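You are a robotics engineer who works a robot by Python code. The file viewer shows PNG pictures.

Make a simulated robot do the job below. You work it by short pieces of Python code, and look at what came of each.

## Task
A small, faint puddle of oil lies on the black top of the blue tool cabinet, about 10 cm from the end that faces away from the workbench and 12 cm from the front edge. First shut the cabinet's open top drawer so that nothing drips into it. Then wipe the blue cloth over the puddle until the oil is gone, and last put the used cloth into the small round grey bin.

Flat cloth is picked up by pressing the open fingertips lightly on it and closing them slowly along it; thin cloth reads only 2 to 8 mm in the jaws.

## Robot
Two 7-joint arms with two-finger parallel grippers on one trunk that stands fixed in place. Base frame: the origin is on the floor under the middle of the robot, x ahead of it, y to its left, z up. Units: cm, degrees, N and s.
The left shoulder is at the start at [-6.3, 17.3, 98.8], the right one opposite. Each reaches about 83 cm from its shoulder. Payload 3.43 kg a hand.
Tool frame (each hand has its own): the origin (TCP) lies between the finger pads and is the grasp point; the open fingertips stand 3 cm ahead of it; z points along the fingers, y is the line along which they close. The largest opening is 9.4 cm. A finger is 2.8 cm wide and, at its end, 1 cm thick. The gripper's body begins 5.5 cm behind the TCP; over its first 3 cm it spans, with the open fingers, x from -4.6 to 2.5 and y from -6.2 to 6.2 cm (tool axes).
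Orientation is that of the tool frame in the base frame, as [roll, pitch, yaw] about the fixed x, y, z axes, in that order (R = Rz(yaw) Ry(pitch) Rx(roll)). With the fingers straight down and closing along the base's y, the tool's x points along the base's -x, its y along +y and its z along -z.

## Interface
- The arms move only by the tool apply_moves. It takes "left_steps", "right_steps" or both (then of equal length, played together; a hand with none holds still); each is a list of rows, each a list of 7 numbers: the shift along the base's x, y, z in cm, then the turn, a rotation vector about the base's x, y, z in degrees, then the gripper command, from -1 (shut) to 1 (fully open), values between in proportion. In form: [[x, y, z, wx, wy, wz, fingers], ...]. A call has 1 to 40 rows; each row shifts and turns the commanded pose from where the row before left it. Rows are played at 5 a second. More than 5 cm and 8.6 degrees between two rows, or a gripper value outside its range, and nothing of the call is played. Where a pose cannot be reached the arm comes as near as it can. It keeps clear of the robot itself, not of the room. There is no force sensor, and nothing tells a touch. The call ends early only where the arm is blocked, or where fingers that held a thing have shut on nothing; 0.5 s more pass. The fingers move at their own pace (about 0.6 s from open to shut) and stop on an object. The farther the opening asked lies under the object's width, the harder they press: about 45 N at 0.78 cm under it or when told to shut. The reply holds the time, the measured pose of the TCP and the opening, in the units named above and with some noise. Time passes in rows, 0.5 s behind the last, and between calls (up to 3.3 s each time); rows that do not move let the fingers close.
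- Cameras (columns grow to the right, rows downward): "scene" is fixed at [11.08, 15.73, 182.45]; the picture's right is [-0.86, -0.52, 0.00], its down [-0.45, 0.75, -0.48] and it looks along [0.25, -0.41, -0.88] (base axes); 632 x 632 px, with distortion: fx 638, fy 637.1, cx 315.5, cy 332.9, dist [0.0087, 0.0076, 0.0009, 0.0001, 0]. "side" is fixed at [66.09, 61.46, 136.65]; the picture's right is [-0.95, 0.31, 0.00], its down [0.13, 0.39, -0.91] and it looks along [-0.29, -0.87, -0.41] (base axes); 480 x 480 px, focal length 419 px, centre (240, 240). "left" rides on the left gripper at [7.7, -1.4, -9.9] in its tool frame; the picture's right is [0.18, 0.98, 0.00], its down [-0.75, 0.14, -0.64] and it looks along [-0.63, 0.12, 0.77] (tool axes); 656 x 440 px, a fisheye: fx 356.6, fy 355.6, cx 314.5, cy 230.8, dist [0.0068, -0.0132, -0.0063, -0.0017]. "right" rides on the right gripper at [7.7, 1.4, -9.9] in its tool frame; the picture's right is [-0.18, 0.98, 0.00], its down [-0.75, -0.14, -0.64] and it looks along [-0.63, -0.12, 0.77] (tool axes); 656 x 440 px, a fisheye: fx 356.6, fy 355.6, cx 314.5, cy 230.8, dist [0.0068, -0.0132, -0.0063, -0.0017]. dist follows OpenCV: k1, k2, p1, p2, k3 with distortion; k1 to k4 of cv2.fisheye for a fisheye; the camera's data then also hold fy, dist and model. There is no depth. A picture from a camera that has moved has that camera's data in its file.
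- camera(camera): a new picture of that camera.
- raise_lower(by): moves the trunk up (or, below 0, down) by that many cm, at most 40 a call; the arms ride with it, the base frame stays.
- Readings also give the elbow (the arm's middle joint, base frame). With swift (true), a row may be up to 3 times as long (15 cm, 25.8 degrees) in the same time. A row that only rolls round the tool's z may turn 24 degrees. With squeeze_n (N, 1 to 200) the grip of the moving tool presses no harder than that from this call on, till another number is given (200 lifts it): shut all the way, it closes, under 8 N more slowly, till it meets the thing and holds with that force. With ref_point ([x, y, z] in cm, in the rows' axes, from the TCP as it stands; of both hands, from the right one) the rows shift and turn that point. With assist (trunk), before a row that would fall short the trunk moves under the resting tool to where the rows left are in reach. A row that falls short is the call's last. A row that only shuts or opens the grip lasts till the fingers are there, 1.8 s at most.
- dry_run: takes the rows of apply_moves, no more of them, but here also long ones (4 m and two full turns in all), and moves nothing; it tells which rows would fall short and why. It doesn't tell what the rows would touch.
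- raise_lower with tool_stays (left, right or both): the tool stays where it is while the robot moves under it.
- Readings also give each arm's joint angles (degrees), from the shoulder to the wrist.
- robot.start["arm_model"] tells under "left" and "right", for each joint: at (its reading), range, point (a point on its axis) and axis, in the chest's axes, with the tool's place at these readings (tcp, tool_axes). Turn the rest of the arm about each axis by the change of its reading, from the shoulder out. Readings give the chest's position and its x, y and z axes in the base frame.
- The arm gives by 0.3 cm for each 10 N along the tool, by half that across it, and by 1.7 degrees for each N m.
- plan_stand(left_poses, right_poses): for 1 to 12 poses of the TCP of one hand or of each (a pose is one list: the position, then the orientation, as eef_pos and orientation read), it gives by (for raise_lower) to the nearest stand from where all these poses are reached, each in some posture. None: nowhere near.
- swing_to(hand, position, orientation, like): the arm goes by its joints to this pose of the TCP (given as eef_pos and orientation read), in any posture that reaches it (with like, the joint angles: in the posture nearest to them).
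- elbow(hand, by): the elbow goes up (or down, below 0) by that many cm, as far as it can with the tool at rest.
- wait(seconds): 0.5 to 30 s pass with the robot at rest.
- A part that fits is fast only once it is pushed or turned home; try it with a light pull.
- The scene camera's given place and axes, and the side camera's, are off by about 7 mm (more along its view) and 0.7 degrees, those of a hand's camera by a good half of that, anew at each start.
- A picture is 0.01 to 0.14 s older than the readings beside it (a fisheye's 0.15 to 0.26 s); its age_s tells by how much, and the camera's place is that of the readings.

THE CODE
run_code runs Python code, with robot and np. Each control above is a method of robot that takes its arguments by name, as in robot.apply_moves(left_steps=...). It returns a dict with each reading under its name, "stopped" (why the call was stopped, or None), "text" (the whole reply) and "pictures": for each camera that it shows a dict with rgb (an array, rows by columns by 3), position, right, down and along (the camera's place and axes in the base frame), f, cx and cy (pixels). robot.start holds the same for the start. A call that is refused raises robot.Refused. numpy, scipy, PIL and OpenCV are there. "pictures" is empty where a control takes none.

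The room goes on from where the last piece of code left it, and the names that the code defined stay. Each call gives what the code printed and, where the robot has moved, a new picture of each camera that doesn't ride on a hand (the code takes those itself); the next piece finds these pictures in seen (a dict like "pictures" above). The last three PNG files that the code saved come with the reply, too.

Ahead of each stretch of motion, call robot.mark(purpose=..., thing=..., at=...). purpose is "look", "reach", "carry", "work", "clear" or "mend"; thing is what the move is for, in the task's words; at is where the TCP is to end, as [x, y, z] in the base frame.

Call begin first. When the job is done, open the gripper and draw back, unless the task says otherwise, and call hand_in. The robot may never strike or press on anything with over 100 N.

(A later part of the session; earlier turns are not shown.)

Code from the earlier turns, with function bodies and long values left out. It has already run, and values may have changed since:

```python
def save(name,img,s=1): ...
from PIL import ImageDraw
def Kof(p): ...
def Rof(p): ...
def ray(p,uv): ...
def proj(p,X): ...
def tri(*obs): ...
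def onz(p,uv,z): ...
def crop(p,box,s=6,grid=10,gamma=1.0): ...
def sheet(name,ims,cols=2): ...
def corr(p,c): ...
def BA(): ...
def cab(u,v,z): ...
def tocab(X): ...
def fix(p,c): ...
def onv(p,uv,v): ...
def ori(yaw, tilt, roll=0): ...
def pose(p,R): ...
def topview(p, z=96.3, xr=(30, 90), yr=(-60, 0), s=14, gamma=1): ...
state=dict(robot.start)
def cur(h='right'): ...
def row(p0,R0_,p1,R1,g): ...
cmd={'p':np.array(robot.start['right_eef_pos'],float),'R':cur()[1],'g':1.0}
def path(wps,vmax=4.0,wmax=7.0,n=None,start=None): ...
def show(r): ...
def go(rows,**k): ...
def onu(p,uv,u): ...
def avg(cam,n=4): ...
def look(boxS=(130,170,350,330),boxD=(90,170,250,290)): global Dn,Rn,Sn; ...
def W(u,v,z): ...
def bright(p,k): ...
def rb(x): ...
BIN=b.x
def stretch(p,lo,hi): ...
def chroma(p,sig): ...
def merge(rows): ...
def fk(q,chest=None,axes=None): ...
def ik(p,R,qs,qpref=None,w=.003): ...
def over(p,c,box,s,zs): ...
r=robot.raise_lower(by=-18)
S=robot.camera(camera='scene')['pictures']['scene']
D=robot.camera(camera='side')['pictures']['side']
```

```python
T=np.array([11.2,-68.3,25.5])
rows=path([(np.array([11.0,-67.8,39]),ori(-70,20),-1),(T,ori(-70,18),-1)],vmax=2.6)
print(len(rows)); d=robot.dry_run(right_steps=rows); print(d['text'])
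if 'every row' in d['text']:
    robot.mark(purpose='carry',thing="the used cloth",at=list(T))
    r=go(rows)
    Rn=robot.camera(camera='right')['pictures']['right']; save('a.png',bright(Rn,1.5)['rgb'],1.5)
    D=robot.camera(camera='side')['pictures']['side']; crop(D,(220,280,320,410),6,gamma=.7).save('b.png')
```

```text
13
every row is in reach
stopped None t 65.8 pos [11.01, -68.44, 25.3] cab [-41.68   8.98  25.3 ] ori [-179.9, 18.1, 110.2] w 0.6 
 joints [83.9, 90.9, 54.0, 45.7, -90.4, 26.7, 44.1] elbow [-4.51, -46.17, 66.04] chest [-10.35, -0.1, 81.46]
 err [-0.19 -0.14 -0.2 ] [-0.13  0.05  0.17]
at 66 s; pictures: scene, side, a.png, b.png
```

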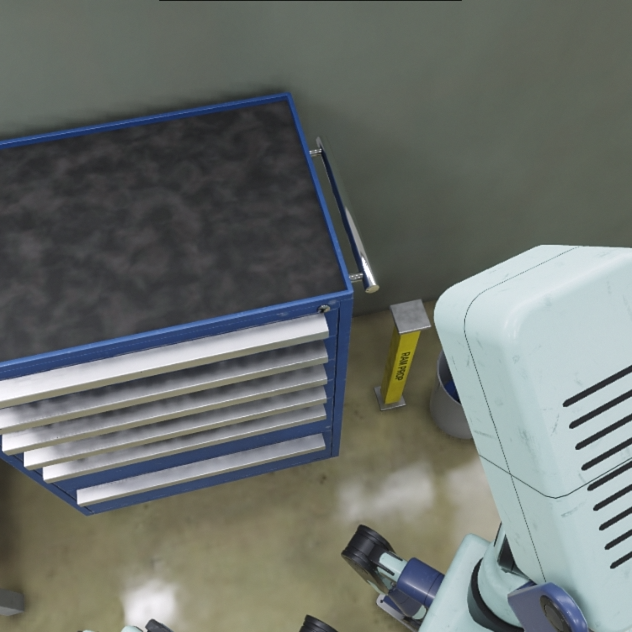

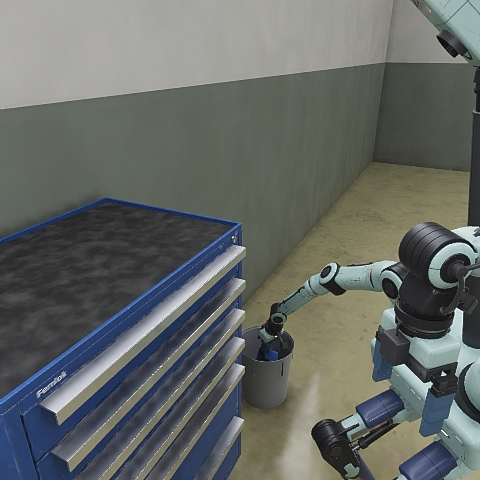

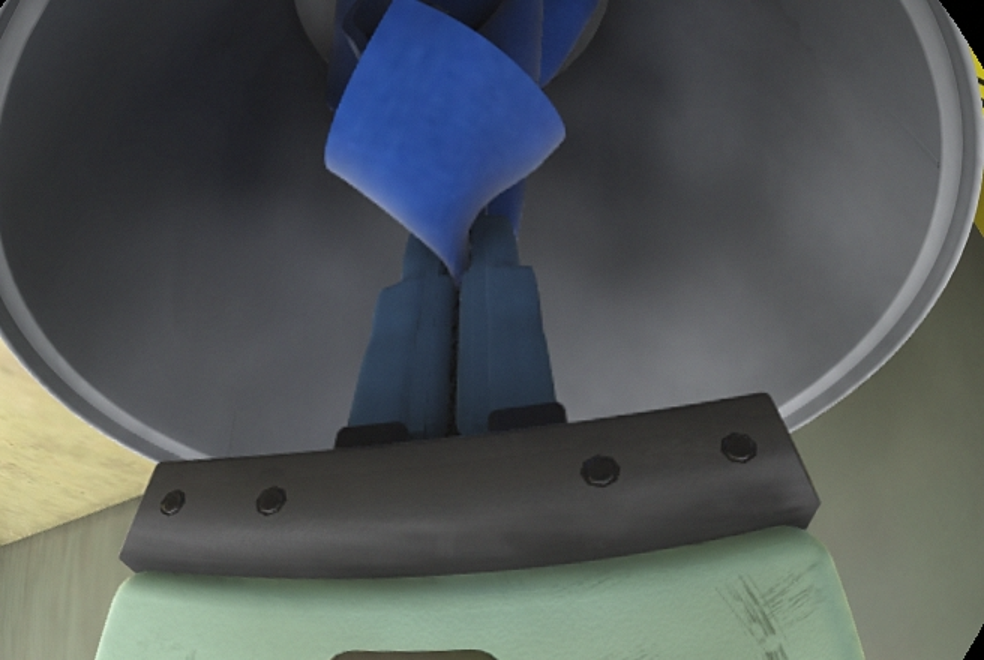

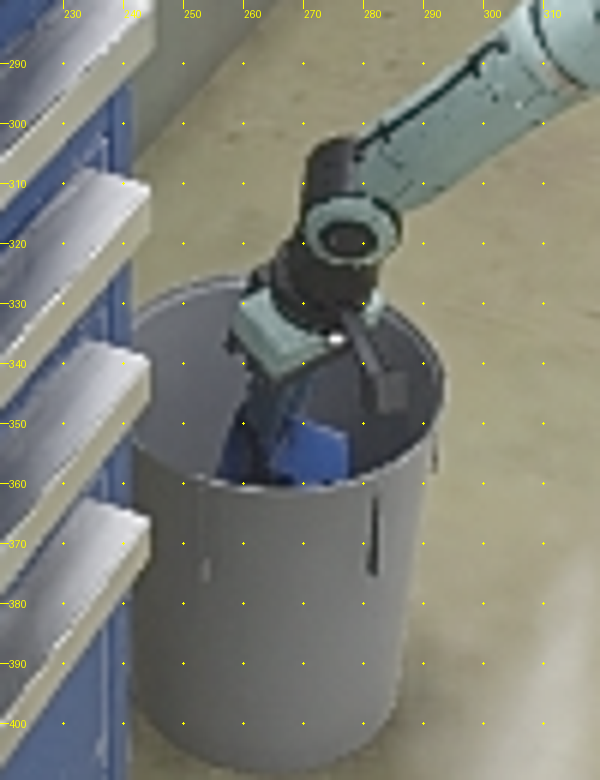

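```python
E=np.array([8.5,-58,47])
rows=[[0,0,0,0,0,0,1]]+path([(np.array([10.8,-67,36]),ori(-70,15),1),(E,ori(-70,10),1)],vmax=3,start=(cmd['p'],cmd['R'],1))
d=robot.dry_run(right_steps=rows); print(d['text'])
if 'every row' in d['text']:
    robot.mark(purpose='clear',thing="the used cloth",at=list(E))
    r=go(rows)
    Rn=robot.camera(camera='right')['pictures']['right']; save('a.png',bright(Rn,1.5)['rgb'],1.5)
    D=robot.camera(camera='side')['pictures']['side']; sheet('b.png',[over(D,'side',(220,280,320,410),6,(26.4,)),crop(D,(0,380,110,480),7)])
```

```text
every row is in reach
stopped None t 69.8 pos [8.3, -57.68, 46.85] cab [-35.99  -0.54  46.85] ori [-180.0, 10.0, 110.2] w 9.38 
 joints [108.5, 51.7, 59.8, 108.4, -93.4, 33.6, 74.1] elbow [-10.66, -48.24, 90.24] chest [-10.35, -0.1, 81.47]
 err [-0.2   0.32 -0.15] [-0.   0.   0.2]
at 70 s; pictures: scene, side, a.png, b.png
```

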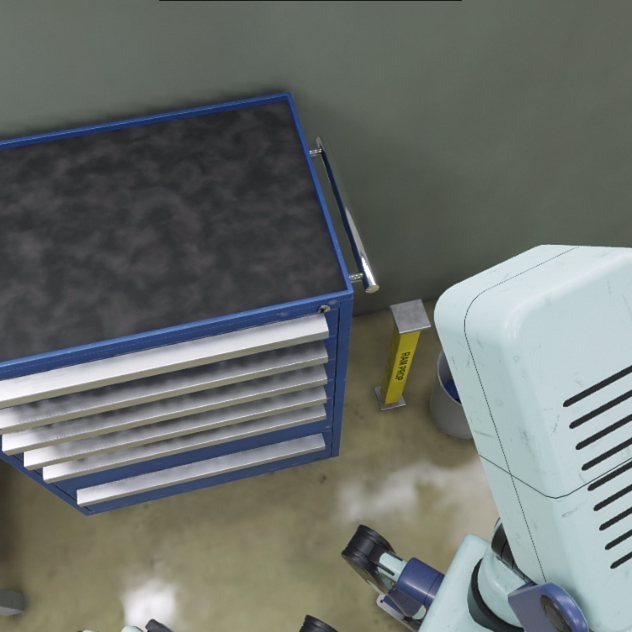

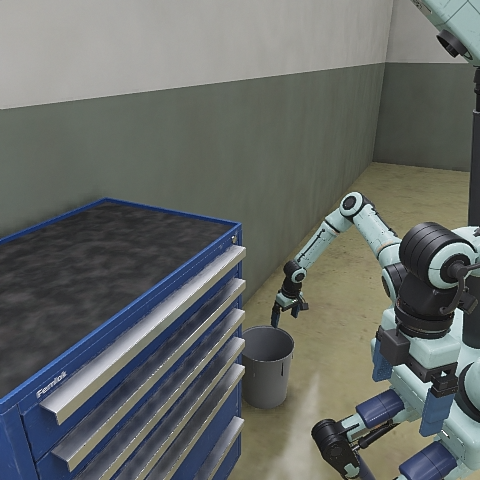

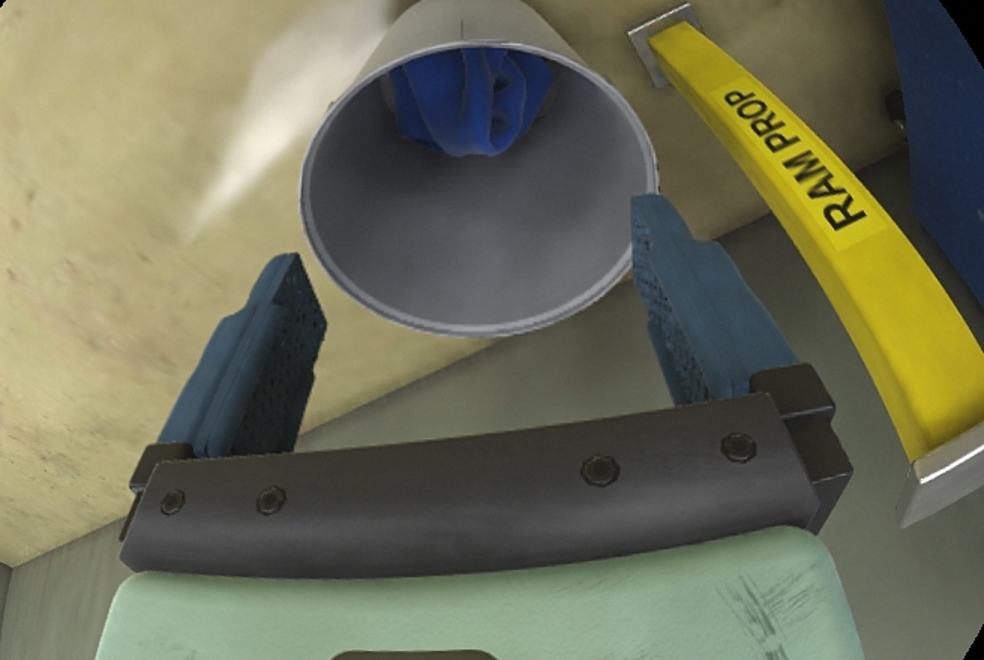

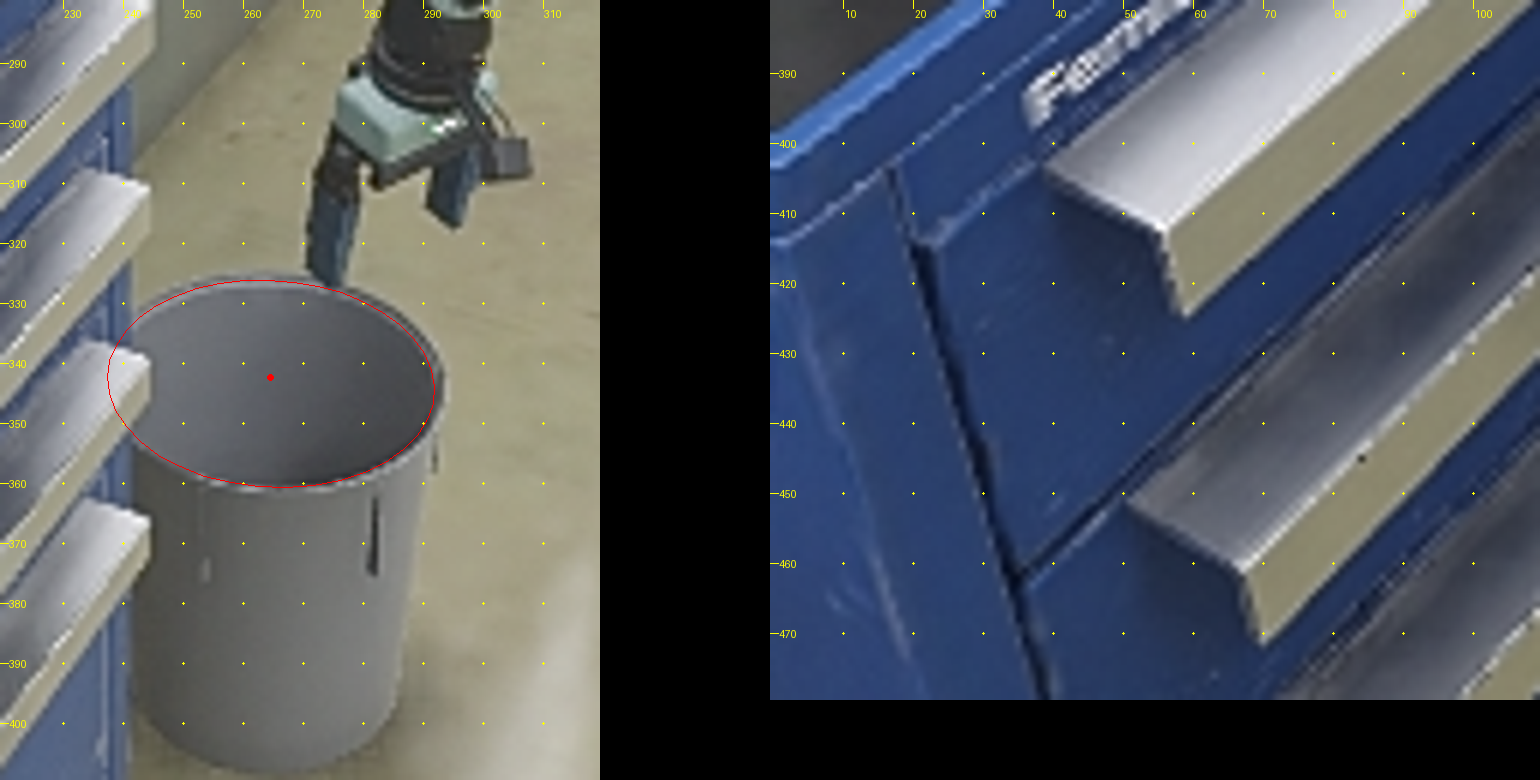

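Request:
hand_in()

```text
Handed in.
```

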